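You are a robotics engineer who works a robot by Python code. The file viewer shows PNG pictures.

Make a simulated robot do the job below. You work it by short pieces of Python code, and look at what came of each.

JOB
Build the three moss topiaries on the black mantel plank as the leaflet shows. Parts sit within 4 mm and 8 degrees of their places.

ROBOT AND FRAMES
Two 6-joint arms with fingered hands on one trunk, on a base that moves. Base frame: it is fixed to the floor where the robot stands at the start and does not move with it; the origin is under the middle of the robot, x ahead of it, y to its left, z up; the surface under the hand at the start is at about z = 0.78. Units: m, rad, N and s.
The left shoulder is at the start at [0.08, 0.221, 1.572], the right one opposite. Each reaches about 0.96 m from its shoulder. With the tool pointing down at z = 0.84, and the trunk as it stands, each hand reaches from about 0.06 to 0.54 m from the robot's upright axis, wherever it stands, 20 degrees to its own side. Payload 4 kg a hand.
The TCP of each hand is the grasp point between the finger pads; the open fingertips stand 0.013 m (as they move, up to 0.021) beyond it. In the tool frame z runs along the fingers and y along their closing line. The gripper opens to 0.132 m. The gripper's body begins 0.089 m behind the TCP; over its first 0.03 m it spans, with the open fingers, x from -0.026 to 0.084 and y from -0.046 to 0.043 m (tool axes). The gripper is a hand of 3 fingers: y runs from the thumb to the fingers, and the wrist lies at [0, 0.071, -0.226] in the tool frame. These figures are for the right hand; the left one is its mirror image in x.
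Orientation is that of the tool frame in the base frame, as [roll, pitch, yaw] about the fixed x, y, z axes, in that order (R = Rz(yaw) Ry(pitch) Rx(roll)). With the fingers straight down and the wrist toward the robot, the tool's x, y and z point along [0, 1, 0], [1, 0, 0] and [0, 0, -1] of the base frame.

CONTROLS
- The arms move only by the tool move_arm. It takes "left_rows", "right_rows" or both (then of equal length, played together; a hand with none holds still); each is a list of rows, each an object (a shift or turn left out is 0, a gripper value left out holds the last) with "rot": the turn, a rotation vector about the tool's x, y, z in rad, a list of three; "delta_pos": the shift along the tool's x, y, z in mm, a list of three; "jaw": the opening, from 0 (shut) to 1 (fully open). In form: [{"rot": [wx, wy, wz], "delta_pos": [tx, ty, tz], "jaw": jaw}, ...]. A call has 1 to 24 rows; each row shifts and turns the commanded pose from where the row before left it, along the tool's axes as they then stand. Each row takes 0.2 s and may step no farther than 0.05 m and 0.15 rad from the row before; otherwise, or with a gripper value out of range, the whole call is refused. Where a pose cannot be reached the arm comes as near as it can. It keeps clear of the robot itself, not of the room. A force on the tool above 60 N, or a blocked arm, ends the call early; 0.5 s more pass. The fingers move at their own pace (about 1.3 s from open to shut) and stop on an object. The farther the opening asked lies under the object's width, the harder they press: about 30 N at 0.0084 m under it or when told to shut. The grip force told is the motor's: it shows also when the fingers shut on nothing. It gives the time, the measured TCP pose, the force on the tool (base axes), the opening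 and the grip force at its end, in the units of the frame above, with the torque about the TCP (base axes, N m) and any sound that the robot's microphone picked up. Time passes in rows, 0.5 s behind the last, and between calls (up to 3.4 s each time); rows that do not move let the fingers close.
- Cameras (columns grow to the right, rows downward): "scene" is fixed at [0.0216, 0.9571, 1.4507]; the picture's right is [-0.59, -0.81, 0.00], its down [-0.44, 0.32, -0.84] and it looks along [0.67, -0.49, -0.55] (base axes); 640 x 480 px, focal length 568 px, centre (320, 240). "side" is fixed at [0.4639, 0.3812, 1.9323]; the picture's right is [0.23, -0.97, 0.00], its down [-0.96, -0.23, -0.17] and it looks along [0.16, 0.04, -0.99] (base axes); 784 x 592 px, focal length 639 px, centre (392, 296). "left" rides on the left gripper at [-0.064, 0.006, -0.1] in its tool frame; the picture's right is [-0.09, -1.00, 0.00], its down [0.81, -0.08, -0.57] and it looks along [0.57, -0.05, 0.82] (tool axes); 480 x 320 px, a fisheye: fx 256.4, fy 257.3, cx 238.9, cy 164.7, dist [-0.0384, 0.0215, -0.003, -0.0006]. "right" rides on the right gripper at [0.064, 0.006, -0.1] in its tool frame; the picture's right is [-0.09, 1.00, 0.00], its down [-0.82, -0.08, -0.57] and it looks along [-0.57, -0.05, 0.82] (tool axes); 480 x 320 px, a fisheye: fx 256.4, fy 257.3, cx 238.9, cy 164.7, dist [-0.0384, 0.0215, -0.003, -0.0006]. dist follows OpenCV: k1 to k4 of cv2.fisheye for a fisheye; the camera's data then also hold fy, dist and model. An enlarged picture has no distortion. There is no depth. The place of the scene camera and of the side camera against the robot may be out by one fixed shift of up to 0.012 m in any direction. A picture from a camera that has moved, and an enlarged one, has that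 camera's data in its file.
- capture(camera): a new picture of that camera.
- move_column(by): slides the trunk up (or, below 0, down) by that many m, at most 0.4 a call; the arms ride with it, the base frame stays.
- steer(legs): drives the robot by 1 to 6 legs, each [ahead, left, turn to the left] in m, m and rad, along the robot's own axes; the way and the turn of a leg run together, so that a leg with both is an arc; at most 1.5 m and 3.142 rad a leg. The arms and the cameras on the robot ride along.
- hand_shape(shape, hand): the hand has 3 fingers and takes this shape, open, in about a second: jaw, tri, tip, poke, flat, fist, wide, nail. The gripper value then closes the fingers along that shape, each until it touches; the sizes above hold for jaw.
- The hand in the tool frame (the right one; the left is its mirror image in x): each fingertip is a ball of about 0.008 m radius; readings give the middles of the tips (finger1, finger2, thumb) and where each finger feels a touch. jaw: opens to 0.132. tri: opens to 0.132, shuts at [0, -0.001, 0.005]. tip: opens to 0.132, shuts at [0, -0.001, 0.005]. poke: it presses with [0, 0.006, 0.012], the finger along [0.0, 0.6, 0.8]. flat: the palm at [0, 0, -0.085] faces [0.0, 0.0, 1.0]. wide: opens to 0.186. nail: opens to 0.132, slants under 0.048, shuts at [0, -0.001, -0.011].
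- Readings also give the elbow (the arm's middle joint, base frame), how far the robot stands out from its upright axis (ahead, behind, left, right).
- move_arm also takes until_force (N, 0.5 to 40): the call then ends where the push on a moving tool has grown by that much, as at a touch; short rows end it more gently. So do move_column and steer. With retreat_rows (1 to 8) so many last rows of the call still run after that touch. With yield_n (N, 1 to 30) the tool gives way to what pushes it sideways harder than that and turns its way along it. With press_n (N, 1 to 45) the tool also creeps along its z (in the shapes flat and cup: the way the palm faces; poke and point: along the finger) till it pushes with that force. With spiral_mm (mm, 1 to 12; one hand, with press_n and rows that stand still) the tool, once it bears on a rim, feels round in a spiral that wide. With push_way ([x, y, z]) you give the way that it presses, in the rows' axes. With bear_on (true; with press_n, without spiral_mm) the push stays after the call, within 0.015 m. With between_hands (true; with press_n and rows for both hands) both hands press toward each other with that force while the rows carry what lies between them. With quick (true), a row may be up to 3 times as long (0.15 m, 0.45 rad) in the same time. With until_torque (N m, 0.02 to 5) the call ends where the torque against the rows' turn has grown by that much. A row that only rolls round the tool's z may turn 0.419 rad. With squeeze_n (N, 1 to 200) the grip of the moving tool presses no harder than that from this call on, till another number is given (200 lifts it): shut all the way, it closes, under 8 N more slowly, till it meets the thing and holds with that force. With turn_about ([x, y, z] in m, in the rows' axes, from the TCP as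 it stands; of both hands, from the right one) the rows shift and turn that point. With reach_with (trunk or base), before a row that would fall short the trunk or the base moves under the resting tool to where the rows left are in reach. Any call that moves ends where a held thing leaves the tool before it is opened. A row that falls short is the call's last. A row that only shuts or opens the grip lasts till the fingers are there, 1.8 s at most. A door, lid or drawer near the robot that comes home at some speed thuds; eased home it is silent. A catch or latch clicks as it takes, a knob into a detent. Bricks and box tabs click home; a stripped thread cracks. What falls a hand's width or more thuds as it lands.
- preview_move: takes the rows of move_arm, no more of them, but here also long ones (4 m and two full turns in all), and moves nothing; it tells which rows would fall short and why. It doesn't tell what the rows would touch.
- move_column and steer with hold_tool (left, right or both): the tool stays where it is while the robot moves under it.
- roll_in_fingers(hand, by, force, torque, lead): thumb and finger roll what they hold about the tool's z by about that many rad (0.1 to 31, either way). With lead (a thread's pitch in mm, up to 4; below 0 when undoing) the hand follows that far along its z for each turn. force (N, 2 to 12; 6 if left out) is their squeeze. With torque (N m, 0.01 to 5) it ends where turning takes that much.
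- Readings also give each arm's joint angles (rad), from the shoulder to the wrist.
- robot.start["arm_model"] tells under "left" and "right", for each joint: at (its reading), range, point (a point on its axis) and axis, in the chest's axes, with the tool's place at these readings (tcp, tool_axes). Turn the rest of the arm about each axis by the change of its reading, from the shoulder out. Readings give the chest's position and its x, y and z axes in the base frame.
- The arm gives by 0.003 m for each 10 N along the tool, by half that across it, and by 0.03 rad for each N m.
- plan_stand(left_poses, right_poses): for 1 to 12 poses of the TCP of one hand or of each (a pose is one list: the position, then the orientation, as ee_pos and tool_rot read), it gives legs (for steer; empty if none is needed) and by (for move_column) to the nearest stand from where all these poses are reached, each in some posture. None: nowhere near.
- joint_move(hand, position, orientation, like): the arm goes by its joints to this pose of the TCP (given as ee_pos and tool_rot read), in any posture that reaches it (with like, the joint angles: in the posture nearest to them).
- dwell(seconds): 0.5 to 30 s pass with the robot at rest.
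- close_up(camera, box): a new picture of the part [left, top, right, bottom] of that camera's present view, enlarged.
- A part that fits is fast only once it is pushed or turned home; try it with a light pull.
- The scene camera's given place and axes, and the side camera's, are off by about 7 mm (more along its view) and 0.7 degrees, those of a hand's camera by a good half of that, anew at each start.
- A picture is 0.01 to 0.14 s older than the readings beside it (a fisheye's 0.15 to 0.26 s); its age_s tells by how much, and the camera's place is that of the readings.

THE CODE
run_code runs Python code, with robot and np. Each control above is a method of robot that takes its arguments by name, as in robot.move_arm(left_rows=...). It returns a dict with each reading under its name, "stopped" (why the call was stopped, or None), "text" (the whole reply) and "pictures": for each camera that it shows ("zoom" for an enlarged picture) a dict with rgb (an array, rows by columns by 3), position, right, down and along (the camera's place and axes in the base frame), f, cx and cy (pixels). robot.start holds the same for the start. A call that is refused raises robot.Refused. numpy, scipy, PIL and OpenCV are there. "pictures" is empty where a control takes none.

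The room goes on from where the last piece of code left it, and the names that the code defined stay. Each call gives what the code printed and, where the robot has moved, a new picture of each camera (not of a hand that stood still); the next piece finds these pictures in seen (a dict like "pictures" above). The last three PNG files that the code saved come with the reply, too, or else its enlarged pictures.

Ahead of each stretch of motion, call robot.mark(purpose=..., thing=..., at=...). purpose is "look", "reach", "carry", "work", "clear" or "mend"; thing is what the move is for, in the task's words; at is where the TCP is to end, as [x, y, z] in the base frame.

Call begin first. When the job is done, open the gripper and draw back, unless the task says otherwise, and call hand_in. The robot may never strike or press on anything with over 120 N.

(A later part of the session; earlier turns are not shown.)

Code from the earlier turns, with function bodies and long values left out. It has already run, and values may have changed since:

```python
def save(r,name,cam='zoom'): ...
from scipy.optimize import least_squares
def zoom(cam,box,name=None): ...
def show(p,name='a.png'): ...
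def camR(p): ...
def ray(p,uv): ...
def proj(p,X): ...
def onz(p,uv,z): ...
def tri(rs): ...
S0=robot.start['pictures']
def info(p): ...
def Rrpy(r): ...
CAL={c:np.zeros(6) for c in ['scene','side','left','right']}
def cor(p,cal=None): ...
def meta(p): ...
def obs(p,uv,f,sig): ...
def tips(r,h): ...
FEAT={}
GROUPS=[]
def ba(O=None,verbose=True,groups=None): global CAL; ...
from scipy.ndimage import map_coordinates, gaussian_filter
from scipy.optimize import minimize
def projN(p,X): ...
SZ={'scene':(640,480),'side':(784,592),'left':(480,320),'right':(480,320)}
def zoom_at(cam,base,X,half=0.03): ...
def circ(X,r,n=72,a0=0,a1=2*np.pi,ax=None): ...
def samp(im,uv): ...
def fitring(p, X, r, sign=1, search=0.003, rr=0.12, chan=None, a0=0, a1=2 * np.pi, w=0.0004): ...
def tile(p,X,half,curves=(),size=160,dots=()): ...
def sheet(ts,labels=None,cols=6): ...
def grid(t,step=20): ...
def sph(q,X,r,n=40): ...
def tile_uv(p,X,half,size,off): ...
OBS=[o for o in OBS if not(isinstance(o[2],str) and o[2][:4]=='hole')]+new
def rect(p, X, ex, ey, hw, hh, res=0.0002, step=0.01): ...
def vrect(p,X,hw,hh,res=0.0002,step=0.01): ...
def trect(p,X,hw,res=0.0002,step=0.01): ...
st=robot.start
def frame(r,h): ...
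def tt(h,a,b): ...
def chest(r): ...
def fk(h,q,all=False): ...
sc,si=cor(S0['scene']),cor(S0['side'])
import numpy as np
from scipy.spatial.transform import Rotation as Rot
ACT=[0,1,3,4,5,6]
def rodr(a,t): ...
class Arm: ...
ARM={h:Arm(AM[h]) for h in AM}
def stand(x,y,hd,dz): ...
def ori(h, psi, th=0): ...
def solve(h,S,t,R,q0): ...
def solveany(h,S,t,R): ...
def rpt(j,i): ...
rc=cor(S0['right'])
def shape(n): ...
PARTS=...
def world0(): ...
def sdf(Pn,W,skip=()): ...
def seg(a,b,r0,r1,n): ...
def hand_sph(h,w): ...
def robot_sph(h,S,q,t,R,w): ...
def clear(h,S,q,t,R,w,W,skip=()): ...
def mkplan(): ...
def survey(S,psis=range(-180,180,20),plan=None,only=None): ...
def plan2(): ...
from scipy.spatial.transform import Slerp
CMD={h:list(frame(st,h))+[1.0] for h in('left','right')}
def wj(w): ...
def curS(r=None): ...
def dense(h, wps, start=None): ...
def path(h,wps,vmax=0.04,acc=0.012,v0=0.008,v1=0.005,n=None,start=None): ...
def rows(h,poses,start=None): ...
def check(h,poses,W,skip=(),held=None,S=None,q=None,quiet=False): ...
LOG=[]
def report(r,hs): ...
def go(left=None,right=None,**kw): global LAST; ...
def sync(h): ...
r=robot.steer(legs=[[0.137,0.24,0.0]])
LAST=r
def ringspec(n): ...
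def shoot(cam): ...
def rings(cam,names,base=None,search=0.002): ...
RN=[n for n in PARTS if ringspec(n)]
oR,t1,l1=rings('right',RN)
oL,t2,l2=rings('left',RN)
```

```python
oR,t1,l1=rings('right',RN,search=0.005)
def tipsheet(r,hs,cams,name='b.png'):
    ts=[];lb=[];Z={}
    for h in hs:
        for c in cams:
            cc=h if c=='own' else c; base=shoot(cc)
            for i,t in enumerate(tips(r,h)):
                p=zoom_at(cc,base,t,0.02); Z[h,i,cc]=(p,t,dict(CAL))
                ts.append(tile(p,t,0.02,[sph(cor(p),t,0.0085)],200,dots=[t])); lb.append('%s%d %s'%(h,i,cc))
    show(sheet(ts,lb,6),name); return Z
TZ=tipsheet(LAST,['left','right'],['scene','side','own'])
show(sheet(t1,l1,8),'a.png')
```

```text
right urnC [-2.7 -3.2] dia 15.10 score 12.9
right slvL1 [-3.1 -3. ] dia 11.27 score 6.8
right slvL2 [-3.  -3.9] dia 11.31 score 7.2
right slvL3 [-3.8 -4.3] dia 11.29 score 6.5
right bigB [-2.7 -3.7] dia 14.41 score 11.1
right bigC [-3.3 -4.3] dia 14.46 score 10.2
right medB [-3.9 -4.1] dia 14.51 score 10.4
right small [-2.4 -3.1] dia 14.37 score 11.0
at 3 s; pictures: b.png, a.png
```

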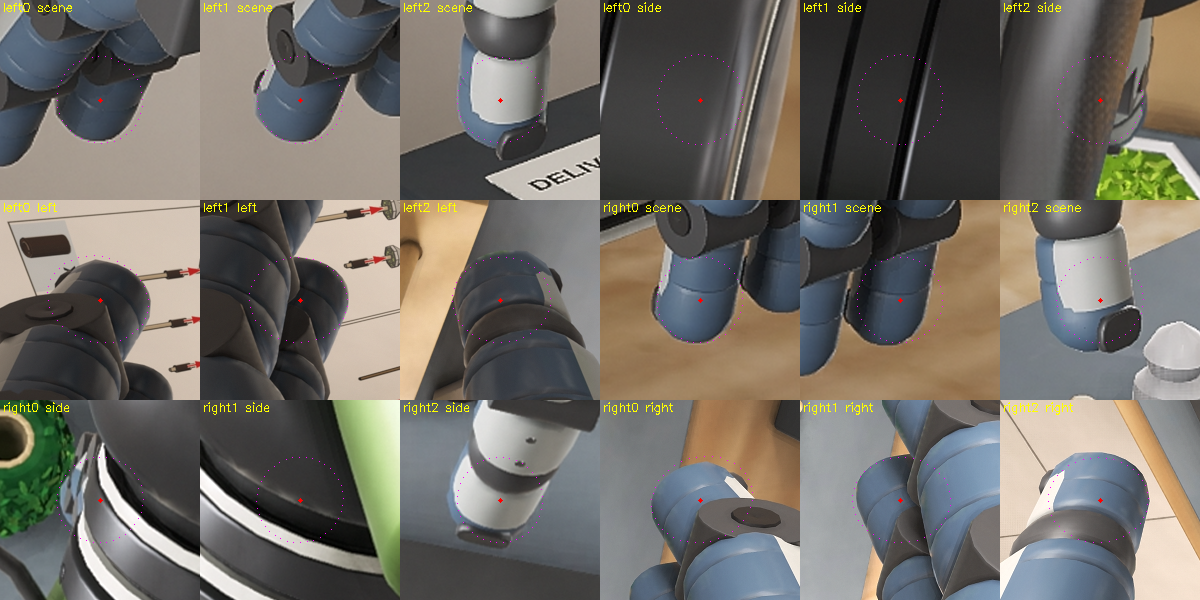

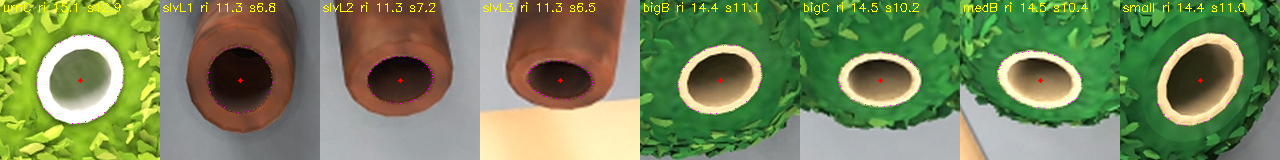

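```python
SHOT={}
PRE=np.zeros(3)
def skey(p): return (p['cam'],)+tuple(np.round(p['position'],4))
def ba(O=None,verbose=2,groups=None,sp=0.0007,sr=0.0017,spre=0.002):
    global PRE
    O=OBS if O is None else O; groups=GROUPS if groups is None else groups
    names=sorted({o[2] for o in O if isinstance(o[2],str)})
    names=[n for n in names if sum(1 for o in O if isinstance(o[2],str) and o[2]==n)>=2]
    O=[o for o in O if not isinstance(o[2],str) or o[2] in names]
    X0=[FEAT[n] if n in FEAT else tri([ray(cor(o[0]),o[1]) for o in O if isinstance(o[2],str) and o[2]==n])[0] for n in names]
    cams=list(CAL); idx={n:i for i,n in enumerate(names)}
    shots=sorted({skey(o[0]) for o in O if o[0]['cam'] in('left','right') and isinstance(o[2],str)}); ns=len(shots)
    si_=np.array([shots.index(skey(o[0])) if o[0]['cam'] in('left','right') and isinstance(o[2],str) else ns for o in O])
    x0=np.concatenate([np.concatenate([CAL[c] for c in cams]),PRE,np.concatenate([SHOT.get(k,np.zeros(6)) for k in shots]),np.ravel(X0)]); o0=27+6*ns
    Rs=[]
    for o in O:
        u,s,vt=np.linalg.svd(camR(o[0])); Rs.append(u@vt)
    Rs=np.array(Rs); Ps=np.array([o[0]['position'] for o in O]); ci=np.array([cams.index(o[0]['cam']) for o in O])
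    fi=np.array([idx[o[2]] if isinstance(o[2],str) else -1 for o in O]); FX=np.array([np.zeros(3) if isinstance(o[2],str) else o[2] for o in O])
    pre=np.array([bool(o[0].get('pre')) for o in O]); hand=ci>=2
    D=np.array([Rs[i]@ray(dict(o[0],right=Rs[i][0],down=Rs[i][1],along=Rs[i][2]),o[1])[1] for i,o in enumerate(O)])
    E1=np.cross([0,1,0],D);E1/=np.linalg.norm(E1,axis=1)[:,None];E2=np.cross(D,E1)
    sg=np.array([o[3] for o in O]); sgn=np.where(pre&hand&(fi>=0),-1.,np.where(pre&~hand&(fi<0),1.,0.))
    def res(x,raw=False):
        e=x[:24].reshape(4,6); X=x[o0:].reshape(-1,3); n=np.vstack([x[27:o0].reshape(-1,6),np.zeros(6)])
        Wp=np.where((fi>=0)[:,None],X[np.maximum(fi,0)],FX)
        Wp=Wp+sgn[:,None]*np.stack([x[24]-x[26]*Wp[:,1],x[25]+x[26]*Wp[:,0],0*Wp[:,0]],1)
        ee=e[ci]+n[si_]
        q=np.einsum('nij,nj->ni',Rs,Wp-Ps)-ee[:,:3]
        q=np.einsum('nji,nj->ni',Rot.from_rotvec(ee[:,3:]).as_matrix(),q)
        r=np.stack([(q*E1).sum(1),(q*E2).sum(1)],1)
        if raw: return r
        out=[(r/sg[:,None]).ravel(),x[24:26]/spre,x[26:27]/spre,(n[:-1,:3]/sp).ravel(),(n[:-1,3:]/sr).ravel()]
        for i,c in enumerate(cams):
            s=(0.009,0.009) if c in('scene','side') else (0.003,0.005)
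            out+= [e[i,:3]/s[0],e[i,3:]/s[1]]
        for g,s in groups:
            z=np.array([X[idx[n],2] for n in g if n in idx])
            if len(z)>1: out.append((z-z.mean())/s)
        return np.concatenate(out)
    s=least_squares(res,x0,loss='soft_l1',f_scale=3.0,x_scale=0.001,max_nfev=40); x=s.x
    for i,c in enumerate(cams): CAL[c]=x[6*i:6*i+6].copy()
    PRE=x[24:27].copy()
    for i,k in enumerate(shots): SHOT[k]=x[27+6*i:33+6*i].copy()
    for n in names: FEAT[n]=x[o0+3*idx[n]:o0+3+3*idx[n]].copy()
    r=res(x,True)*1000; sd=np.sqrt(np.diag(np.linalg.inv(s.jac.T@s.jac)))
    if verbose:
        for i,c in enumerate(cams): print(c,np.round(CAL[c][:3]*1000,1),np.round(np.degrees(CAL[c][3:]),2),'sd',np.round(sd[6*i:6*i+3]*1000,1),np.round(np.degrees(sd[6*i+3:6*i+6]),2))
        print('pre',PRE*1000,'cost',s.cost)
        if verbose in(1,3):
          for k in shots: print(k[0],np.round(k[1:],3),np.round(SHOT[k][:3]*1000,1),np.round(np.degrees(SHOT[k][3:]),2))
        if verbose==1:
            for n in names: print(n,FEAT[n],'sd',np.round(sd[o0+3*idx[n]:o0+3+3*idx[n]]*1000,1),' '.join('%s(%.1f,%.1f)'%(o[0]['cam'][:2],*r[i]) for i,o in enumerate(O) if isinstance(o[2],str) and o[2]==n))
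            print('fix',' '.join('%s(%.1f,%.1f)'%(o[0]['cam'][:2],*r[i]) for i,o in enumerate(O) if not isinstance(o[2],str)))
for o in OBS: o[0]['pre']=True
def addrings(o,minscore=6,skip=()):
    for n,(p,uv,s,rf,Xf) in o.items():
        if s>=minscore and n not in skip: obs(p,uv,n,0.00015)
addrings(oR); addrings(oL,skip=('urnA',))
def addtips(TZ,offs,sig=0.001):
    new=[]
    for (h,i,c),off in offs.items():
        p,t,_=TZ[h,i,c]; new.append((meta(p),tile_uv(p,t,0.02,200,off),t,sig))
    OBS.extend(new)
addtips(TZ,{('left',0,'scene'):(-1,-1),('left',1,'scene'):(-2,-1),('left',2,'scene'):(1,4),('right',0,'scene'):(-3,0),('right',1,'scene'):(-8,1),('right',2,'scene'):(-10,5),('right',2,'side'):(-3,-3),
 ('left',0,'left'):(6,4),('left',1,'left'):(5,0),('left',2,'left'):(3,-3),('right',0,'right'):(-4,7),('right',1,'right'):(-1,-3),('right',2,'right'):(0,-2)})
ba(verbose=1)
```

```text
scene [ -7.6 -10.2  -7.9] [ 0.54 -0.26  0.29] sd [2.1 1.2 2. ] [0.06 0.1  0.07]
side [-3.  -1.7  3.1] [-0.17 -0.12 -0.34] sd [2.3 2.6 1.8] [0.14 0.12 0.11]
left [-2.1  3.5 -4. ] [-0.38 -0.05  0.11] sd [0.6 0.5 0.6] [0.13 0.13 0.11]
right [ 2.  -3.3  1. ] [ 0.09 -0.04 -0.23] sd [0.5 0.5 0.6] [0.11 0.12 0.11]
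pre [-1.2902 -0.9678 -0.7324] cost 25.851058099039903
left [0.686 0.157 1.13 ] [ 0.2 -0.  -0.4] [-0.01  0.02  0.01]
left [0.825 0.399 1.13 ] [-0.1  0.3  0.3] [-0.04 -0.01 -0.02]
right [0.573 0.108 1.096] [-0.2  0.5  0. ] [-0.01 -0.03 -0.01]
right [0.711 0.35  1.097] [ 1.1 -1.5 -0.1] [ 0.05  0.06 -0.01]
bigA [0.7016 0.4025 0.8416] sd [0.6 0.5 0.6] sc(0.1,-0.0) si(-0.1,-0.1) le(0.0,0.0)
bigB [0.7912 0.1814 0.8416] sd [0.7 0.7 0.6] sc(0.1,-0.0) le(-0.0,-0.0) ri(0.0,-0.0)
bigC [0.6751 0.0405 0.8417] sd [0.8 0.9 0.6] sc(-0.1,0.0) si(0.0,0.0) ri(-0.0,0.1) ri(-0.0,-0.0)
dL [0.8222 0.5915 1.0459] sd [1.  0.6 0.6] sc(-0.2,-0.1) si(0.1,0.1)
dM [0.8246 0.5414 0.9975] sd [0.8 0.6 0.6] sc(-0.0,-0.0) si(0.0,0.0)
dS [0.8196 0.6419 0.9376] sd [0.9 0.7 0.7] sc(-0.2,-0.1) si(0.1,0.1)
finA [0.6542 0.5669 0.8186] sd [0.7 0.7 0.7] sc(0.1,0.2) si(0.1,-0.1)
finB [0.8288 0.0228 0.8185] sd [1.  1.1 0.8] sc(0.0,-0.1) ri(0.0,-0.1)
finC [ 0.824  -0.0306  0.8185] sd [1.1 1.1 0.8] sc(0.2,-0.2) si(0.0,-0.1) ri(-0.0,-0.2)
hole1 [0.5888 0.4283 0.8091] sd [0.7 0.6 0.7] sc(-0.0,-0.0) si(-0.0,0.0)
hole2 [0.5951 0.3081 0.8092] sd [0.6 0.7 0.7] sc(-0.1,0.0) si(0.1,0.1)
hole3 [0.6013 0.1878 0.8092] sd [0.7 0.8 0.7] sc(-0.1,-0.0) si(0.0,0.0)
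matBL [0.8656 0.6937 0.787 ] sd [1.2 0.9 1. ] sc(-0.2,-0.3) si(0.1,0.3)
matBR [ 0.9061 -0.0865  0.787 ] sd [1.5 1.5 1. ] sc(-0.4,0.1) si(0.1,0.2) ri(-0.1,0.2)
matFL [0.4863 0.6736 0.787 ] sd [1.1 1.1 1. ] sc(-0.1,-0.1) si(0.0,0.2)
matFR [ 0.5274 -0.1064  0.787 ] sd [1.2 1.5 1. ] sc(-0.2,0.1) si(0.1,0.2) ri(0.1,-0.0)
medA [0.5973 0.593  0.8295] sd [0.8 0.7 0.7] sc(0.0,-0.0) si(-0.1,-0.0) le(0.0,-0.0)
medB [0.5631 0.0733 0.8295] sd [0.8 0.9 0.7] sc(-0.0,-0.0) ri(-0.0,0.0) ri(0.0,-0.0)
slvA [0.6727 0.6199 0.8059] sd [0.8 0.7 0.8] sc(0.0,0.0) si(-0.0,-0.0)
slvB [0.5212 0.6026 0.8059] sd [0.8 0.8 0.8] sc(0.0,0.0) si(-0.0,-0.0)
slvC [0.5585 0.5133 0.8059] sd [0.7 0.7 0.8] sc(0.0,0.0) si(-0.0,-0.0)
slvL1 [0.6931 0.2781 0.823 ] sd [0.6 0.6 0.7] sc(0.0,0.0) si(-0.0,0.0) le(0.1,0.0) ri(0.1,0.0)
slvL2 [0.7424 0.0926 0.8229] sd [0.8 0.9 0.7] sc(0.0,0.1) ri(0.1,0.0) ri(-0.0,-0.0)
slvL3 [ 0.592  -0.0436  0.8229] sd [0.9 1.1 0.7] sc(-0.1,0.1) ri(-0.0,-0.0) ri(-0.0,0.1)
small [0.844  0.3052 0.8175] sd [0.7 0.5 0.7] sc(0.1,0.0) si(0.0,-0.1) le(-0.0,0.0) ri(-0.0,-0.0)
urnA [0.7598 0.6451 0.8478] sd [0.8 0.7 0.7] sc(0.1,-0.0) si(-0.0,-0.0) le(-0.0,0.0)
urnB [0.827  0.4672 0.8478] sd [0.6 0.5 0.7] sc(0.2,-0.0) si(-0.0,-0.0) le(0.0,-0.0) le(-0.0,0.0)
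urnC [0.7564 0.2799 0.8478] sd [0.6 0.5 0.6] sc(0.2,0.1) si(-0.0,0.0) le(0.0,-0.0) ri(0.0,-0.0)
fix sc(1.1,0.8) sc(-0.5,-0.6) sc(-0.8,0.8) sc(0.7,0.5) sc(0.3,-0.1) si(-0.5,-0.0) si(1.5,0.1) le(0.5,-0.5) le(0.5,0.2) le(-0.4,0.7) ri(-0.2,-0.7) ri(-0.8,0.9) ri(-0.1,0.3) sc(-0.8,0.5) sc(-0.6,0.5) sc(-1.3,-0.7) sc(-0.8,0.1) sc(0.2,-0.0) sc(0.5,-0.9) si(-0.3,-0.5) le(-0.7,-0.9) le(-0.5,-0.1) le(0.0,0.4) ri(0.2,-0.9) ri(-0.3,1.0) ri(-0.2,0.7)
at 3 s; pictures: none, as the robot has not moved
```

```python
W=world0(); HOLE={i:FEAT['hole%d'%i][:2].copy() for i in(1,2,3)}
sync('left'); sync('right')
def tcp_for(c,R,off=(0,0,0.005)): return np.asarray(c,float)-R@np.array(off)
RR=ori('right',145.3); RL=ori('left',140)
tR=np.r_[FEAT['urnC'][:2],1.035]; tL=np.r_[FEAT['urnB'][:2],1.035]
pr=path('right',[(tR,RR,wj(0.07))],vmax=0.042,n=22); pl=path('left',[(tL,RL,wj(0.07))],vmax=0.042,n=22)
qr=check('right',pr,W); ql=check('left',pl,W)
for h,p in(('left',pl),('right',pr)): print(max(np.linalg.norm(x['rot']) for x in rows(h,p)))
c,A=curS(); S2=(c-[0,0,0.13],A)
for h,t,R,q,n in(('right',tR,RR,qr,'urnC'),('left',tL,RL,ql,'urnB')):
    print([ (round(z,2),)+tuple(map(lambda v:round(v*1000) if not isinstance(v,str) else v,clear(h,(c-[0,0,1.035-z],A),q,np.r_[t[:2],z],R,0.07,W,(n,)))) for z in np.arange(1.035,0.84,-0.02)])
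print(robot.preview_move(left_rows=rows('left',pl),right_rows=rows('right',pr))['text'])
```

```text
right n=22 ikerr 0.0000 margin 0.01(J6@1) dq 0.13 clear 136mm urnC@0  q [-0.56  0.53  0.    1.13 -0.64 -1.38 -1.95]
left n=22 ikerr 0.0000 margin 0.20(J6@2) dq 0.12 clear 7mm leaflet@0  q [ 0.09  0.5   0.    1.18  0.51 -1.19  2.28]
0.128216228568845
0.13129371694421044
[(np.float64(1.03), 189, 'bigB'), (np.float64(1.01), 170, 'bigB'), (np.float64(0.99), 152, 'bigB'), (np.float64(0.97), 133, 'bigB'), (np.float64(0.95), 116, 'bigB'), (np.float64(0.93), 98, 'bigB'), (np.float64(0.91), 80, 'slvL1'), (np.float64(0.89), 61, 'slvL1'), (np.float64(0.87), 42, 'slvL1'), (np.float64(0.85), 23, 'slvL1')]
[(np.float64(1.03), 42, 'dM'), (np.float64(1.01), 32, 'dM'), (np.float64(0.99), 30, 'dM'), (np.float64(0.97), 28, 'dM'), (np.float64(0.95), 27, 'dM'), (np.float64(0.93), 26, 'dM'), (np.float64(0.91), 26, 'dM'), (np.float64(0.89), 24, 'dM'), (np.float64(0.87), 22, 'dM'), (np.float64(0.85), 14, 'rack')]
every row is in reach
left fingertips at the last pose, as now bent (base frame): [[0.776, 0.523, 1.03], [0.761, 0.504, 1.03], [0.883, 0.418, 1.031]]
right fingertips at the last pose, as now bent (base frame): [[0.689, 0.312, 1.031], [0.702, 0.332, 1.031], [0.818, 0.237, 1.032]]
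at 3 s; pictures: scene, side
```

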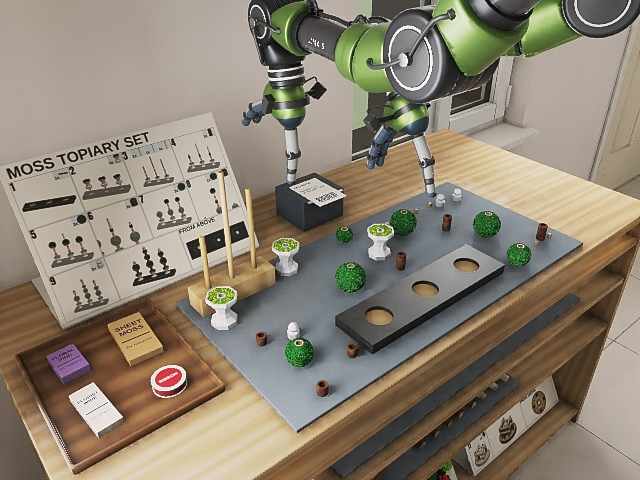

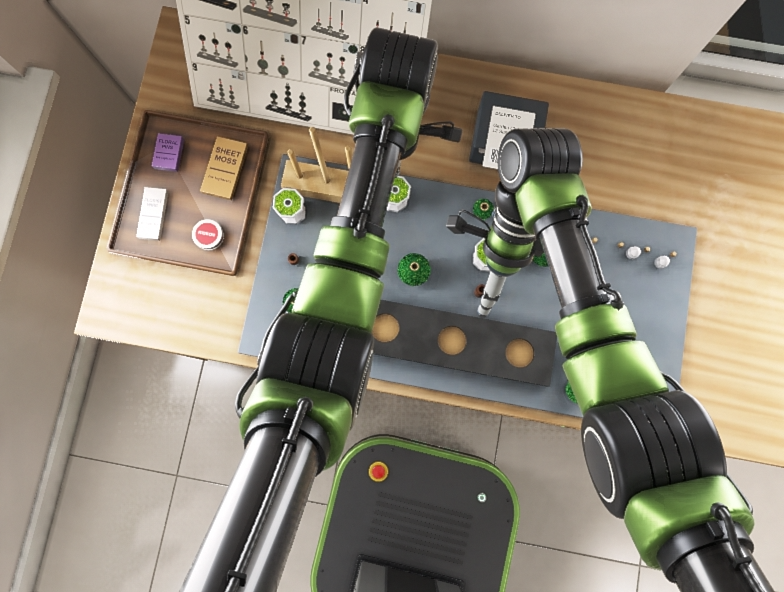

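```python
robot.mark(purpose='reach',thing='urn',at=[float(tR[0]),float(tR[1]),0.905])
r=go(left=pl,right=pr)
if not r['stopped']:
    r=robot.move_column(by=-0.13); LAST=r
    for h in CMD: CMD[h][0]=CMD[h][0]-[0,0,0.13]
    report(r,['left','right']); print(r['text'])
```

```text
t=8.6 stopped=None
 left pos [0.8243 0.4661 1.0366] err [-2.7 -1.1  1.6] mm rot [ 0.15 -0.17  0.11] deg F [0.5, 0.0, 1.5] w 0.0710 gf 0.1
 right pos [0.7569 0.2789 1.0371] err [ 0.5 -1.   2.1] mm rot [ 0.24 -0.06 -0.09] deg F [0.4, -0.6, -0.2] w 0.0694 gf 0.0 {"left joints allow a turn about the tool's z of": [1.571, -0.524], "right joints allow a turn about the tool's z of": [1.396, -0.873]}
t=10.9 stopped=None
 left pos [0.8253 0.4647 0.9062] err [-1.7 -2.5  1.2] mm rot [ 0.15 -0.17  0.11] deg F [-0.2, 0.8, -0.7] w 0.0710 gf 0.0
 right pos [0.7561 0.2794 0.9074] err [-0.3 -0.5  2.4] mm rot [ 0.24 -0.06 -0.09] deg F [0.1, -0.7, 0.2] w 0.0694 gf 0.1 
clock: 10.9
left_ee_pos: [0.8253, 0.4647, 0.9062]
left_tool_rot: [-3.141, 0.004, -2.267]
left_ft_force: [-0.2, 0.8, -0.7]
left_torque: [0.01, 0.01, -0.04]
left_grip_width: 0.071
left_grip_force: 0.0
left_shape: jaw
left_fingertips: [[-0.0125, 0.044, 0.0054], [0.0118, 0.0436, 0.0048], [0.0003, -0.0443, 0.0039]]
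left_joint angles: [0.082, 0.476, 0.0, 1.227, 0.499, -1.206, 2.302]
left_elbow: [0.4235, 0.4827, 1.1232]
right_ee_pos: [0.7561, 0.2794, 0.9074]
right_tool_rot: [3.14, 0.004, -2.178]
right_ft_force: [0.1, -0.7, 0.2]
right_torque: [0.01, -0.02, -0.01]
right_grip_width: 0.0694
right_grip_force: 0.1
right_shape: jaw
right_fingertips: [[0.0116, 0.0424, 0.0054], [-0.0116, 0.0429, 0.0045], [0.0003, -0.0435, 0.0043]]
right_joint angles: [-0.555, 0.506, 0.0, 1.18, -0.639, -1.401, -1.96]
right_elbow: [0.4041, 0.1355, 1.1342]
trunk travel left (down, up): [-0.694, 0.146]
robot x, y, heading: [0.1375, 0.2427, -0.001]
stands out: [0.75, 0.29, 0.327, 0.318]
chest position: [0.1423, 0.2449, 1.4424]
chest axes: [[1.0, -0.0026, -0.0029], [0.0026, 1.0, -0.0008], [0.0029, 0.0008, 1.0]]
at 11 s; pictures: scene, right, left, side
```

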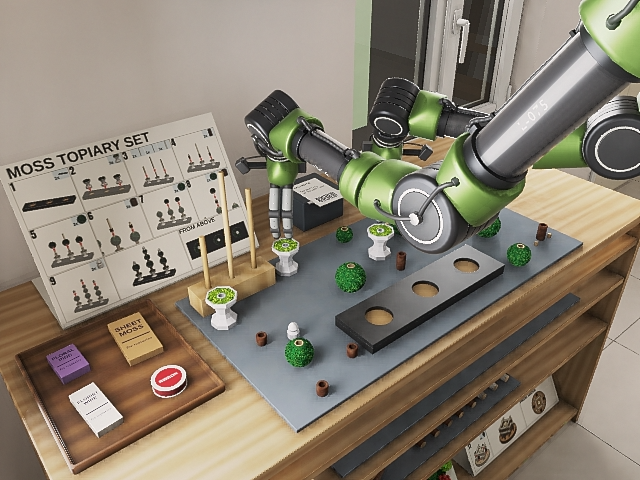

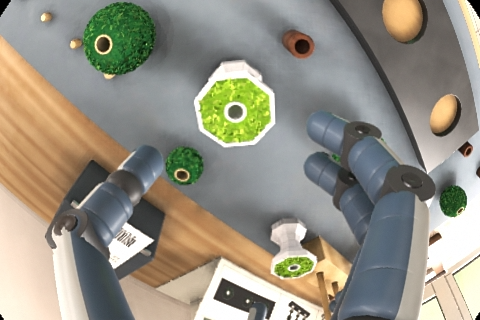

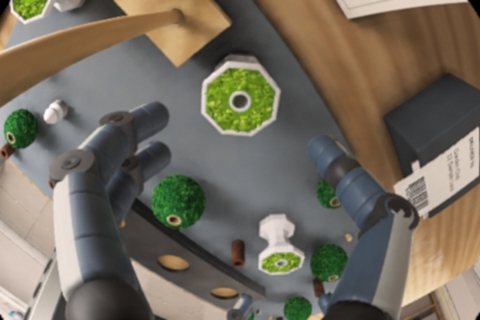

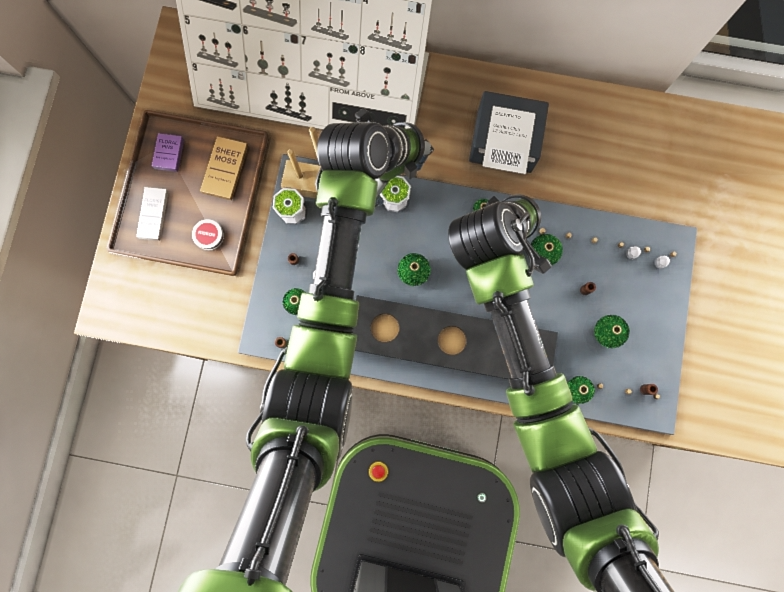

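```python
oR,t1,l1=rings('right',RN,search=0.004); oL,t2,l2=rings('left',RN,search=0.004); oS,t3,l3=rings('side',['bigB','medB','slvL2','slvL3'],search=0.002)
show(sheet(t1+t2+t3,l1+l2+l3,8),'a.png')
TZ=tipsheet(LAST,['left','right'],['scene','own'])
for h in('left','right'):
    t,R=frame(LAST,h); pc=seen[h]; print(h,R.T@(pc['position']-t),(camR(pc)@R).ravel())
```

```text
right urnA [ 3.2 -3.7] dia 14.99 score 0.1
right urnB [0.8 0.9] dia 15.09 score 10.7
right urnC [1.  0.3] dia 15.13 score 12.3
right slvL1 [1.1 0.2] dia 11.28 score 7.4
right bigA [ 1.2 -4. ] dia 14.58 score 0.5
right bigB [1.2 0.3] dia 14.32 score 11.2
right slvA [-3.1  0.1] dia 10.39 score 0.1
right slvC [0.5 0.1] dia 11.41 score 8.2
right medA [ 0.4 -0. ] dia 14.33 score 9.4
right small [1.  0.5] dia 14.35 score 10.8
left urnB [-1.9 -0.7] dia 14.92 score 11.4
left urnC [-1.1  0.1] dia 15.16 score 8.4
left slvL1 [-0.6  0.1] dia 11.04 score 5.4
left slvL2 [-1.   2.1] dia 9.87 score 3.2
left bigA [-1.1 -0.6] dia 14.35 score 10.7
left bigB [-1.1  1. ] dia 14.40 score 9.0
left slvA [-3.7  2.8] dia 10.87 score 0.2
left slvC [-1.1 -0.5] dia 9.47 score 4.2
left medA [-0.8 -1.8] dia 14.27 score 9.8
left small [-1.7 -0.2] dia 14.27 score 5.7
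side bigB [-0.  0.] dia 14.42 score 9.2
side medB [0.  0.1] dia 14.43 score 9.7
side slvL2 [-0.   0.1] dia 11.19 score 6.3
side slvL3 [-0.   0.2] dia 11.21 score 7.2
left [-0.0651  0.0059 -0.0982] [-0.0918 -0.9957  0.0012  0.8143 -0.0758 -0.5755  0.5731 -0.0518  0.8178]
right [ 0.0638  0.0056 -0.0998] [-0.0925  0.9957 -0.0018 -0.815  -0.0768 -0.5743 -0.572  -0.0517  0.8186]
at 11 s; pictures: a.png, b.png
```

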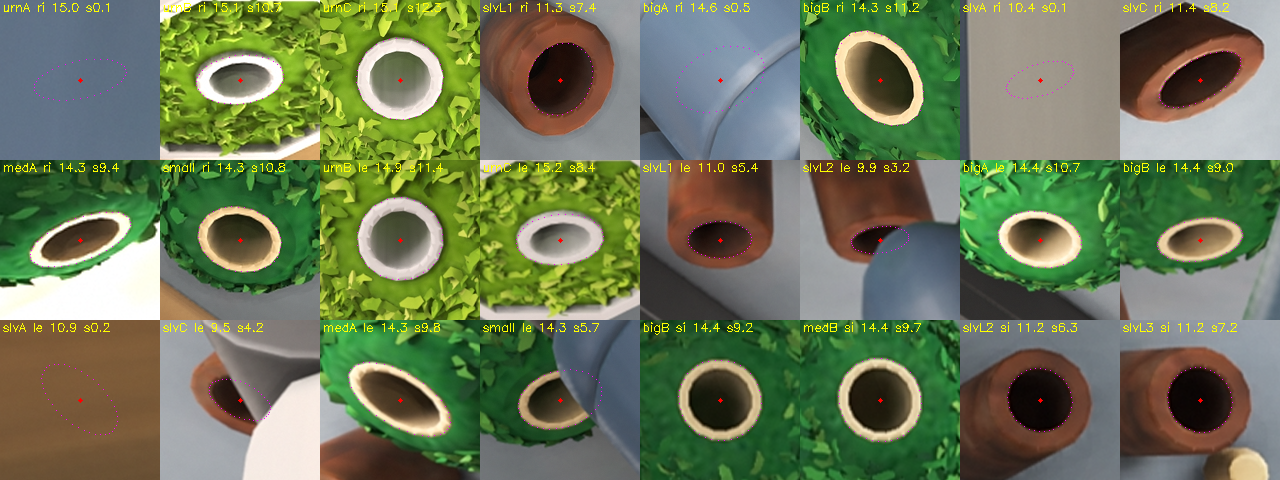

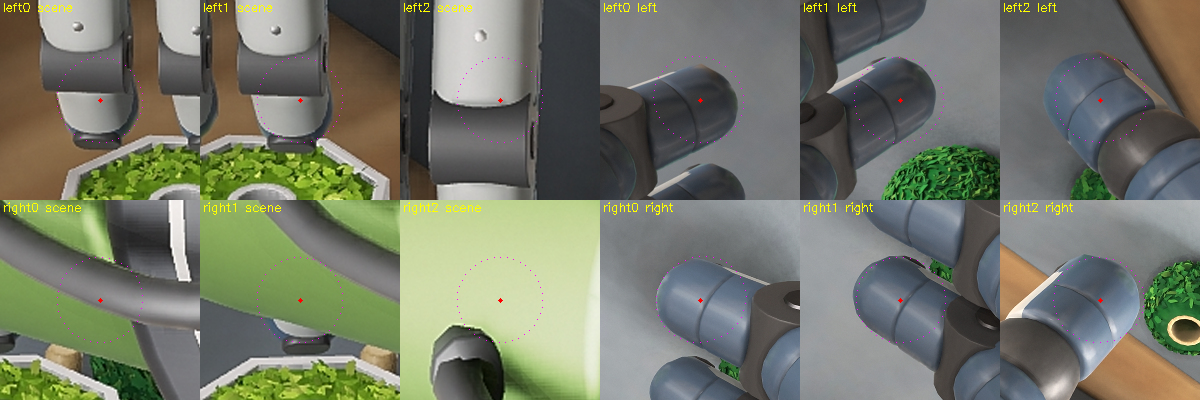

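```python
addrings(oR); addrings(oL,5,skip=('small',)); addrings(oS)
addtips(TZ,{('left',0,'left'):(-3,5),('left',1,'left'):(-5,-3),('left',2,'left'):(-10,-3),('right',0,'right'):(-2,1),('right',1,'right'):(-5,-3),('right',2,'right'):(-6,0),('left',0,'scene'):(-3,0),('left',1,'scene'):(-7,1)})
ba(verbose=1)
MNT={'left':[],'right':[]}
def addmount(r,h,pc):
    t,R=frame(r,h); u,_,v=np.linalg.svd(camR(pc)); MNT[h].append((R.T@(pc['position']-t),(u@v)@R))
MNT['left']=[(np.array([-0.0662,0.0048,-0.0993]),np.array([-0.0914,-0.9958,-0.0005,0.8144,-0.0745,-0.5757,0.5731,-0.053,0.8178]).reshape(3,3)),(np.array([-0.0655,0.0041,-0.0984]),np.array([-0.0914,-0.9958,-0.0001,0.8129,-0.0745,-0.5775,0.575,-0.0529,0.8164]).reshape(3,3))]
MNT['right']=[(np.array([0.0647,0.0071,-0.1006]),np.array([-0.0917,0.9958,-0.0013,-0.8147,-0.0758,-0.575,-0.5727,-0.0517,0.8181]).reshape(3,3)),(np.array([0.0642,0.0073,-0.1004]),np.array([-0.0931,0.9957,0.0004,-0.8147,-0.076,-0.5749,-0.5724,-0.0539,0.8182]).reshape(3,3))]
for h in MNT: addmount(LAST,h,seen[h])
def mount(h):
    p=np.mean([m[0] for m in MNT[h]],0); u,_,v=np.linalg.svd(np.mean([m[1] for m in MNT[h]],0)); return p,u@v
def intool(p):
    # the picture as seen in the tool frame (nominal mount; cor() adds the calibration)
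    a,M=mount(p['cam']); return dict(p,position=a,right=M[0],down=M[1],along=M[2])
def vpose(pc):
    # tool pose from the camera's resection
    h=pc['cam']; n=SHOT.get(skey(pc),np.zeros(6)); q=cor(pc,{h:CAL[h]+n}); m=cor(intool(pc))
    R=camR(q).T@camR(m); return q['position']-R@m['position'],R
for h in MNT:
    pc=dict(seen[h],cam=h); t,R=vpose(pc); print(h,'vision',t,'read',frame(LAST,h)[0],'cmd',CMD[h][0],np.degrees(Rot.from_matrix(R@CMD[h][1].T).as_rotvec()))
```

```text
scene [ -5.7 -10.4  -5.9] [ 0.55 -0.34  0.25] sd [1.7 1.  1.6] [0.05 0.09 0.06]
side [-2.8 -1.3  4.9] [-0.15 -0.11 -0.43] sd [1.9 2.2 1.5] [0.11 0.1  0.09]
left [-1.4  3.4 -4.6] [-0.44 -0.08  0.06] sd [0.4 0.4 0.5] [0.1  0.09 0.09]
right [ 2.2 -3.3  1. ] [ 0.1  -0.01 -0.24] sd [0.4 0.3 0.4] [0.08 0.09 0.09]
pre [-0.7049 -1.0509 -0.1788] cost 33.9082431855521
left [0.686 0.157 1.13 ] [ 0.1 -0.   0.1] [ 0.01  0.04 -0.01]
left [0.825 0.399 1.13 ] [-0.1  0.4  0.4] [-0.05 -0.01 -0.06]
left [0.862 0.518 1.005] [ 0.3 -0.5 -0.9] [0.01 0.   0.05]
right [0.573 0.108 1.096] [-0.4  0.5  0.1] [-0.02 -0.03 -0.02]
right [0.711 0.35  1.097] [ 0.9 -1.3  0.1] [ 0.04  0.07 -0.05]
right [0.715 0.23  1.007] [ 0.3 -0.4 -0.4] [ 0.03 -0.01  0.04]
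bigA [0.7014 0.4021 0.8421] sd [0.4 0.3 0.5] sc(0.1,-0.0) si(-0.0,-0.0) le(0.0,0.0) le(0.0,-0.0)
bigB [0.7912 0.1817 0.8421] sd [0.5 0.5 0.5] sc(0.1,-0.0) le(-0.0,0.0) ri(-0.0,-0.0) ri(0.0,-0.0) le(0.0,0.0) si(-0.0,-0.0)
bigC [0.6756 0.0409 0.8421] sd [0.6 0.7 0.5] sc(-0.1,0.0) si(-0.1,0.0) ri(-0.0,0.1) ri(-0.0,-0.0)
dL [0.8213 0.591  1.046 ] sd [0.8 0.5 0.6] sc(-0.2,-0.1) si(0.1,0.1)
dM [0.8239 0.5411 0.9977] sd [0.7 0.5 0.6] sc(-0.0,-0.0) si(0.0,0.0)
dS [0.8187 0.6413 0.938 ] sd [0.7 0.5 0.6] sc(-0.2,-0.1) si(0.1,0.2)
finA [0.6539 0.5662 0.8191] sd [0.6 0.5 0.6] sc(0.1,0.3) si(0.1,-0.1)
finB [0.829  0.0234 0.819 ] sd [0.8 0.8 0.6] sc(0.1,-0.1) ri(0.0,-0.1)
finC [ 0.8243 -0.0299  0.819 ] sd [0.8 0.9 0.6] sc(0.2,-0.2) si(-0.0,-0.1) ri(-0.0,-0.1)
hole1 [0.5889 0.4278 0.8097] sd [0.5 0.5 0.6] sc(-0.0,-0.0) si(-0.0,0.0)
hole2 [0.5953 0.3078 0.8097] sd [0.5 0.5 0.6] sc(-0.1,0.0) si(0.1,0.1)
hole3 [0.6017 0.1877 0.8097] sd [0.6 0.6 0.6] sc(-0.0,-0.0) si(0.0,0.0)
matBL [0.8647 0.693  0.7875] sd [1.  0.8 0.8] sc(-0.3,-0.3) si(0.1,0.3)
matBR [ 0.9064 -0.0855  0.7876] sd [1.2 1.1 0.8] sc(-0.3,0.1) si(0.0,0.2) ri(-0.0,0.2)
matFL [0.4862 0.6723 0.7876] sd [0.9 0.9 0.8] sc(-0.1,-0.1) si(0.0,0.1)
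matFR [ 0.5284 -0.1059  0.7876] sd [1.  1.2 0.8] sc(-0.2,0.1) si(0.0,0.2) ri(0.1,0.0)
medA [0.597  0.5921 0.8299] sd [0.6 0.5 0.5] sc(0.0,-0.0) si(-0.0,-0.0) le(0.0,-0.0) ri(0.0,0.0) le(-0.0,-0.0)
medB [0.5637 0.0736 0.83  ] sd [0.7 0.7 0.5] sc(-0.0,-0.0) ri(-0.0,0.0) ri(0.0,-0.0) si(-0.0,0.0)
slvA [0.6723 0.6191 0.8064] sd [0.6 0.5 0.5] sc(0.0,0.0) si(-0.0,-0.0)
slvB [0.5211 0.6016 0.8064] sd [0.7 0.6 0.6] sc(0.0,-0.0) si(-0.0,-0.0)
slvC [0.5584 0.5125 0.8065] sd [0.5 0.5 0.5] sc(0.0,-0.0) si(-0.0,-0.0) ri(-0.0,-0.0)
slvL1 [0.6933 0.2781 0.8234] sd [0.4 0.4 0.5] sc(-0.0,0.0) si(-0.0,-0.0) le(-0.0,0.0) ri(0.1,0.0) ri(0.0,-0.0) le(-0.0,0.0)
slvL2 [0.7427 0.093  0.8234] sd [0.6 0.6 0.5] sc(0.0,0.1) ri(0.1,0.0) ri(-0.0,-0.0) si(0.0,0.0)
slvL3 [ 0.5928 -0.043   0.8234] sd [0.8 0.9 0.5] sc(-0.1,0.1) ri(-0.0,-0.0) ri(-0.0,0.1) si(0.0,-0.0)
small [0.8437 0.3053 0.8181] sd [0.4 0.4 0.5] sc(0.1,0.0) si(0.0,-0.1) le(-0.0,-0.0) ri(-0.0,-0.1) ri(-0.0,0.0)
urnA [0.7591 0.6444 0.8483] sd [0.6 0.5 0.5] sc(0.1,-0.1) si(-0.0,-0.0) le(0.0,0.0)
urnB [0.8264 0.467  0.8484] sd [0.4 0.4 0.5] sc(0.2,-0.0) si(-0.0,0.0) le(0.0,-0.0) le(-0.0,0.1) ri(-0.0,-0.0) le(0.0,0.0)
urnC [0.7563 0.2799 0.8483] sd [0.4 0.4 0.4] sc(0.2,-0.0) si(-0.0,0.0) le(-0.0,0.0) ri(-0.0,0.0) ri(-0.0,0.0) le(-0.0,-0.0)
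fix sc(0.6,0.7) sc(-0.9,-0.5) sc(-0.8,0.8) sc(0.7,0.5) sc(0.5,0.1) si(-0.5,-0.1) si(1.4,0.3) le(0.3,-0.4) le(0.3,0.2) le(-1.3,0.8) ri(-0.4,-0.7) ri(-1.1,1.0) ri(-0.4,0.3) sc(-1.3,0.3) sc(-1.1,0.3) sc(-1.8,-0.6) sc(-0.9,0.2) sc(0.1,0.0) sc(0.4,-0.6) si(-0.5,-0.4) le(-0.9,-0.8) le(-0.7,-0.1) le(-0.8,0.5) ri(-0.1,-0.9) ri(-0.6,1.0) ri(-0.5,0.7) le(0.2,-0.9) le(0.6,0.6) le(1.1,0.7) ri(0.1,-0.1) ri(0.7,0.7) ri(0.8,0.0) sc(0.0,0.2) sc(0.9,0.0)
left vision [0.825  0.4657 0.9061] read [0.8253 0.4647 0.9062] cmd [0.827  0.4672 0.905 ] [ 0.2219 -0.1832  0.0894]
right vision [0.7565 0.2789 0.907 ] read [0.7561 0.2794 0.9074] cmd [0.7564 0.2799 0.905 ] [ 0.2432  0.037  -0.1343]
at 11 s; pictures: none, as the robot has not moved
```

```python
ZM=0.788; W=world0(); HOLE={i:FEAT['hole%d'%i][:2].copy() for i in(1,2,3)}
for h in MNT:
    t,R=vpose(dict(seen[h],cam=h)); CMD[h][0]=0.5*(t+frame(LAST,h)[0]); CMD[h][1]=Rot.from_matrix([R,frame(LAST,h)[1]]).mean().as_matrix()
def still(ps,n=1,jaw=None):
    t,R,j=ps[-1]; return ps+[(t,R,j)]*n+([(t,R,jaw)] if jaw is not None else [])
def L3(t): return [round(float(x),4) for x in t]
t=tcp_for(FEAT['urnC']-[0,0,0.004],RR,(0,-0.0003,0.0047))
ps=still(path('right',[(t,RR)],vmax=0.025,acc=0.006,v1=0.003),1,0.0)
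check('right',ps[:-1],W,('urnC',))
robot.mark(purpose='reach',thing='urn',at=L3(t))
r=go(right=ps,squeeze_n=8); print(r['text'])
```

```text
right n=6 ikerr 0.0000 margin 0.65(J6@0) dq 0.06 clear 18mm slvL1@4  q [-0.56  0.55  0.    0.93 -0.67 -1.24 -1.83]
t=13.8 stopped=None
 right pos [0.7562 0.2784 0.8456] err [ 0.1 -1.7 -3.4] mm rot [ 0.21  0.1  -0.09] deg F [-0.4, 0.7, -0.2] w 0.0498 gf 7.7 {'left_mean force': [-0.01, -0.05, 0.01], 'right_mean force': [0.02, -0.06, -0.22], 'right_touch': [[0.0086, 0.0268, 0.0047], [-0.0102, 0.0279, 0.004], [-0.001, -0.027, 0.0037]], "right joints allow a turn about the tool's z of": [0.698, -0.873]}
clock: 13.8
left_ee_pos: [0.8259, 0.4659, 0.9046]
left_tool_rot: [-3.141, 0.004, -2.267]
left_ft_force: [-0.4, 0.0, 0.1]
left_mean force: [-0.01, -0.05, 0.01]
left_torque: [0.0, 0.02, -0.03]
left_grip_width: 0.071
left_grip_force: 0.1
left_shape: jaw
left_fingertips: [[-0.0125, 0.044, 0.0054], [0.0118, 0.0436, 0.0048], [0.0003, -0.0443, 0.0039]]
left_joint angles: [0.084, 0.476, 0.0, 1.225, 0.501, -1.206, 2.3]
left_elbow: [0.4235, 0.4827, 1.1232]
right_ee_pos: [0.7562, 0.2784, 0.8456]
right_tool_rot: [3.138, 0.002, -2.178]
right_ft_force: [-0.4, 0.7, -0.2]
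right_mean force: [0.02, -0.06, -0.22]
right_torque: [-0.01, 0.0, -0.03]
right_grip_width: 0.0498
right_grip_force: 7.7
right_shape: jaw
right_fingertips: [[0.0127, 0.0332, 0.0056], [-0.0117, 0.0333, 0.0047], [0.0003, -0.0318, 0.0034]]
right_touch: [[0.0086, 0.0268, 0.0047], [-0.0102, 0.0279, 0.004], [-0.001, -0.027, 0.0037]]
right_joint angles: [-0.557, 0.527, 0.0, 0.969, -0.668, -1.251, -1.841]
right_elbow: [0.4088, 0.1393, 1.1376]
right joints allow a turn about the tool's z of: [0.698, -0.873]
trunk travel left (down, up): [-0.694, 0.146]
robot x, y, heading: [0.1375, 0.2427, -0.001]
stands out: [0.75, 0.29, 0.327, 0.318]
chest position: [0.1428, 0.2449, 1.4423]
chest axes: [[1.0, -0.0026, -0.0033], [0.0026, 1.0, -0.0008], [0.0033, 0.0008, 1.0]]
at 14 s; pictures: scene, right, side
```

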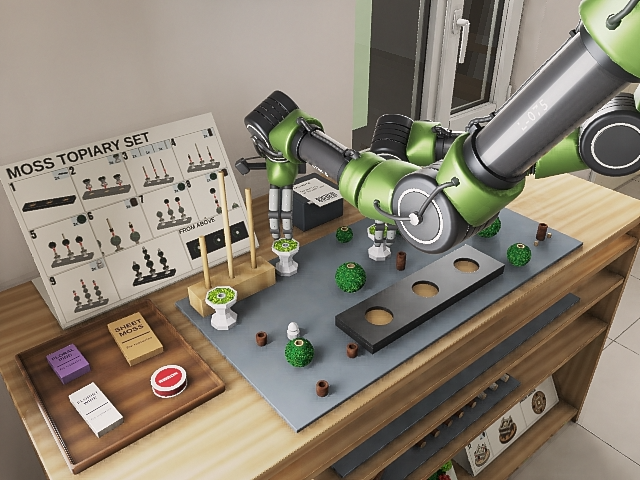

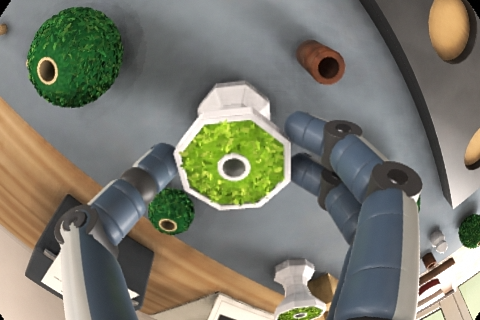

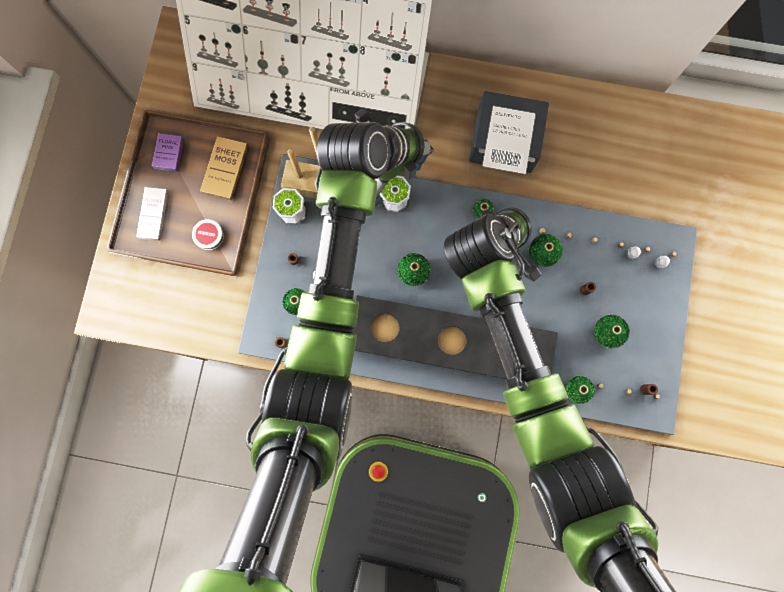

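```python
def resect(h,names=None,add=False,minscore=6,quiet=False,search=0.004):
    base=shoot(h); addmount(LAST,h,base); b=cor(base); O=[]; 
    for n in names or [n for n in RN if n in FREE]:
        X=FEAT[n]; uv=proj(b,X); d=X-b['position']
        if not(8<uv[0]<472 and 8<uv[1]<312) or d@b['along']/np.linalg.norm(d)<0.6 or -d[2]/np.linalg.norm(d)<0.3: continue
        p=zoom_at(h,base,X,0.02); r0,sg,ch=ringspec(n); Xf,rf,s,uv=fitring(p,X,r0,sg,search=search,rr=0.02,chan=ch)
        if s>=(minscore if n[:3]=='slv' else 8) and abs(rf-r0)<0.0003: O.append((n,p,uv))
    def res(x):
        out=[x[:3]/0.0008,x[3:]/0.0015]
        for n,p,uv in O:
            o,d=ray(cor(p,{h:CAL[h]+x}),uv); out.append(np.cross(FEAT[n]-o,d)/0.00015)
        return np.concatenate(out)
    s=least_squares(res,np.zeros(6),x_scale=0.001,loss='soft_l1',f_scale=2); SHOT[skey(base)]=s.x
    if add:
        for n,p,uv in O: obs(p,uv,n,0.00015)
    t,R=vpose(base)
    if not quiet: print(h,'resect',[o[0] for o in O],'cost %.1f'%s.cost,'corr',np.round(s.x[:3]*1000,1),'tcp',t,'vs cmd',np.round((t-CMD[h][0])*1000,1),np.round(np.degrees(Rot.from_matrix(R@CMD[h][1].T).as_rotvec()),2))
    return base,t,R
def withshot(p):
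    # a hand picture with its own resection folded in
    n=SHOT.get(skey(p))
    return p if n is None else cor(p,{p['cam']:n})
def fitring3(p,X,r,sg,ch,ax=None,search=0.003,dr=0.004):
    # ring of known radius and axis: fit its middle in 3D from one picture
    q=cor(p); im=gaussian_filter(p['rgb'].astype(float)@np.array(ch),0.8); U=circ([0,0,0],1,90,ax=ax); X=np.asarray(X,float)
    d=X-q['position']; d/=np.linalg.norm(d); e1=np.cross(d,q['down']); e1/=np.linalg.norm(e1); e2=np.cross(d,e1); B=np.array([e1,e2,d])
    def sc(v,w=0.0003):
        c=X+v@B; g=sg*(samp(im,projN(q,c+U*(r-w)))-samp(im,projN(q,c+U*(r+w))))
        return -np.mean(np.sign(g)*(np.sqrt(np.abs(g)+4)-2))
    g=np.arange(-search,search+1e-9,0.0004); best=min((sc(np.array([a,b,c]),0.0005),a,b,c) for a in g for b in g for c in(-dr,0,dr))
    v0=np.array(best[1:])*1000; s=minimize(lambda v:sc(v/1000),v0,method='Nelder-Mead',options=dict(xatol=0.005,fatol=1e-4,initial_simplex=v0+np.vstack([np.zeros(3),np.diag([.2,.2,1])])))
    c=X+s.x/1000@B; return c,-s.fun,proj(q,c)
FREE=set(PARTS)-{'urnC'}
base,t,R=resect('right',add=True)
p=withshot(zoom_at('right',base,FEAT['urnC'],0.02)); c,s,uv=fitring3(p,FEAT['urnC'],0.0075,1,[0,0,1]); print(c,s,onz(cor(p),uv,FEAT['urnC'][2]),FEAT['urnC'],'in tool',R.T@(c-t))
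show(zoom('right',[140,60,340,260]),'a.png')
show(zoom_at('scene',S0['scene'],FEAT['urnC'],0.05),'b.png')
```

```text
right resect ['slvL1', 'bigB', 'slvA', 'small'] cost 3.2 corr [ 1.5 -1.  -0.1] tcp [0.7551 0.2789 0.8454] vs cmd [-0.9 -1.2 -3.7] [ 0.26  0.11 -0.11]
[0.7553 0.2799 0.8492] 11.952378896496917 [0.7557 0.2803 0.8483] [0.7563 0.2799 0.8483] in tool [-0.0009  0.0005 -0.0038]
at 14 s; pictures: a.png, b.png
```

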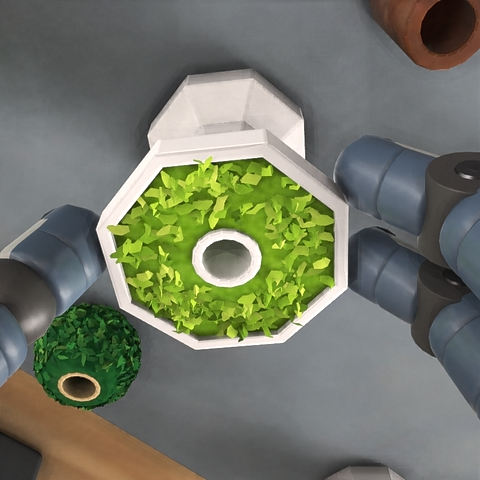

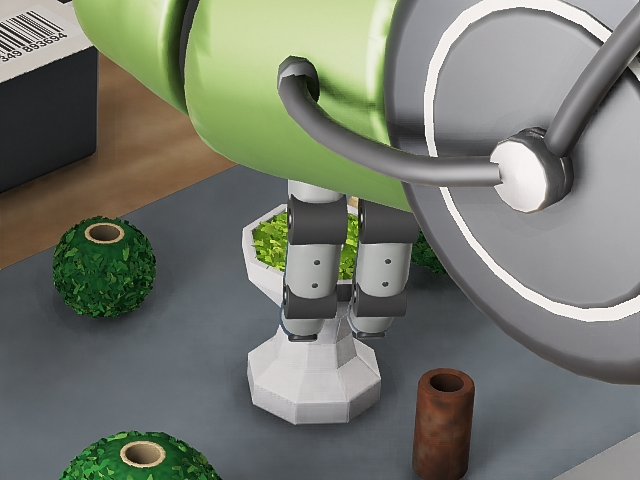

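```python
HELD={}
HELD['right']=dict(n='urnC',top=R.T@(np.array([0.7557,0.2803,0.8483])-t),ax=R.T@[0,0,1.])
def heldarg(h):
    g=HELD[h]; return (g['n'],g['top']-g['ax']*shape(g['n'])[2],g['ax'])
def pose_for(h,top,psi):
    # tool pose that stands the held part upright with its top at 'top'
    g=HELD[h]; R=ori(h,psi,g.get('th',0)); a=R@g['ax']; v=np.cross(a,[0,0,1.]); R=Rot.from_rotvec(v).as_matrix()@R
    return np.asarray(top)-R@g['top'],R
t1,R1=pose_for('right',np.r_[HOLE[3],0.8097+0.008+0.06],138)
t0=CMD['right'][0]
ps=path('right',[(t0+[0,0,0.06],None,None,0.035),(t1+[0,0,0.03],R1,None,0.03),(t1,R1)],vmax=0.035,acc=0.008,v1=0.003)
ps=still(ps,2)
check('right',ps,W,('urnC','mat','table'),heldarg('right'))
robot.mark(purpose='carry',thing='urn',at=L3(t1))
r=go(right=ps); print(r.get('right_touch'))
```

```text
right n=13 ikerr 0.0000 margin 0.40(J6@7) dq 0.14 clear 43mm slvL1@0 held 8mm plank@10 q [-0.57  0.03  0.    1.74 -0.66 -1.55 -1.91]
t=17.3 stopped=None
 right pos [0.601  0.1859 0.8732] err [ 0.  -0.5 -1.6] mm rot [-0.08 -0.12  0.11] deg F [0.4, -0.3, -0.9] w 0.0490 gf 8.4 {'left_mean force': [0.07, -0.09, 0.17], 'right_mean force': [0.13, -0.04, -1.1], 'right_touch': [[0.0091, 0.027, 0.0041], [-0.0104, 0.0274, 0.004], [-0.0016, -0.0271, 0.0038]], "right joints allow a turn about the tool's z of": [0.698, -0.873]}
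[[0.0091, 0.027, 0.0041], [-0.0104, 0.0274, 0.004], [-0.0016, -0.0271, 0.0038]]
at 17 s; pictures: scene, right, side
```

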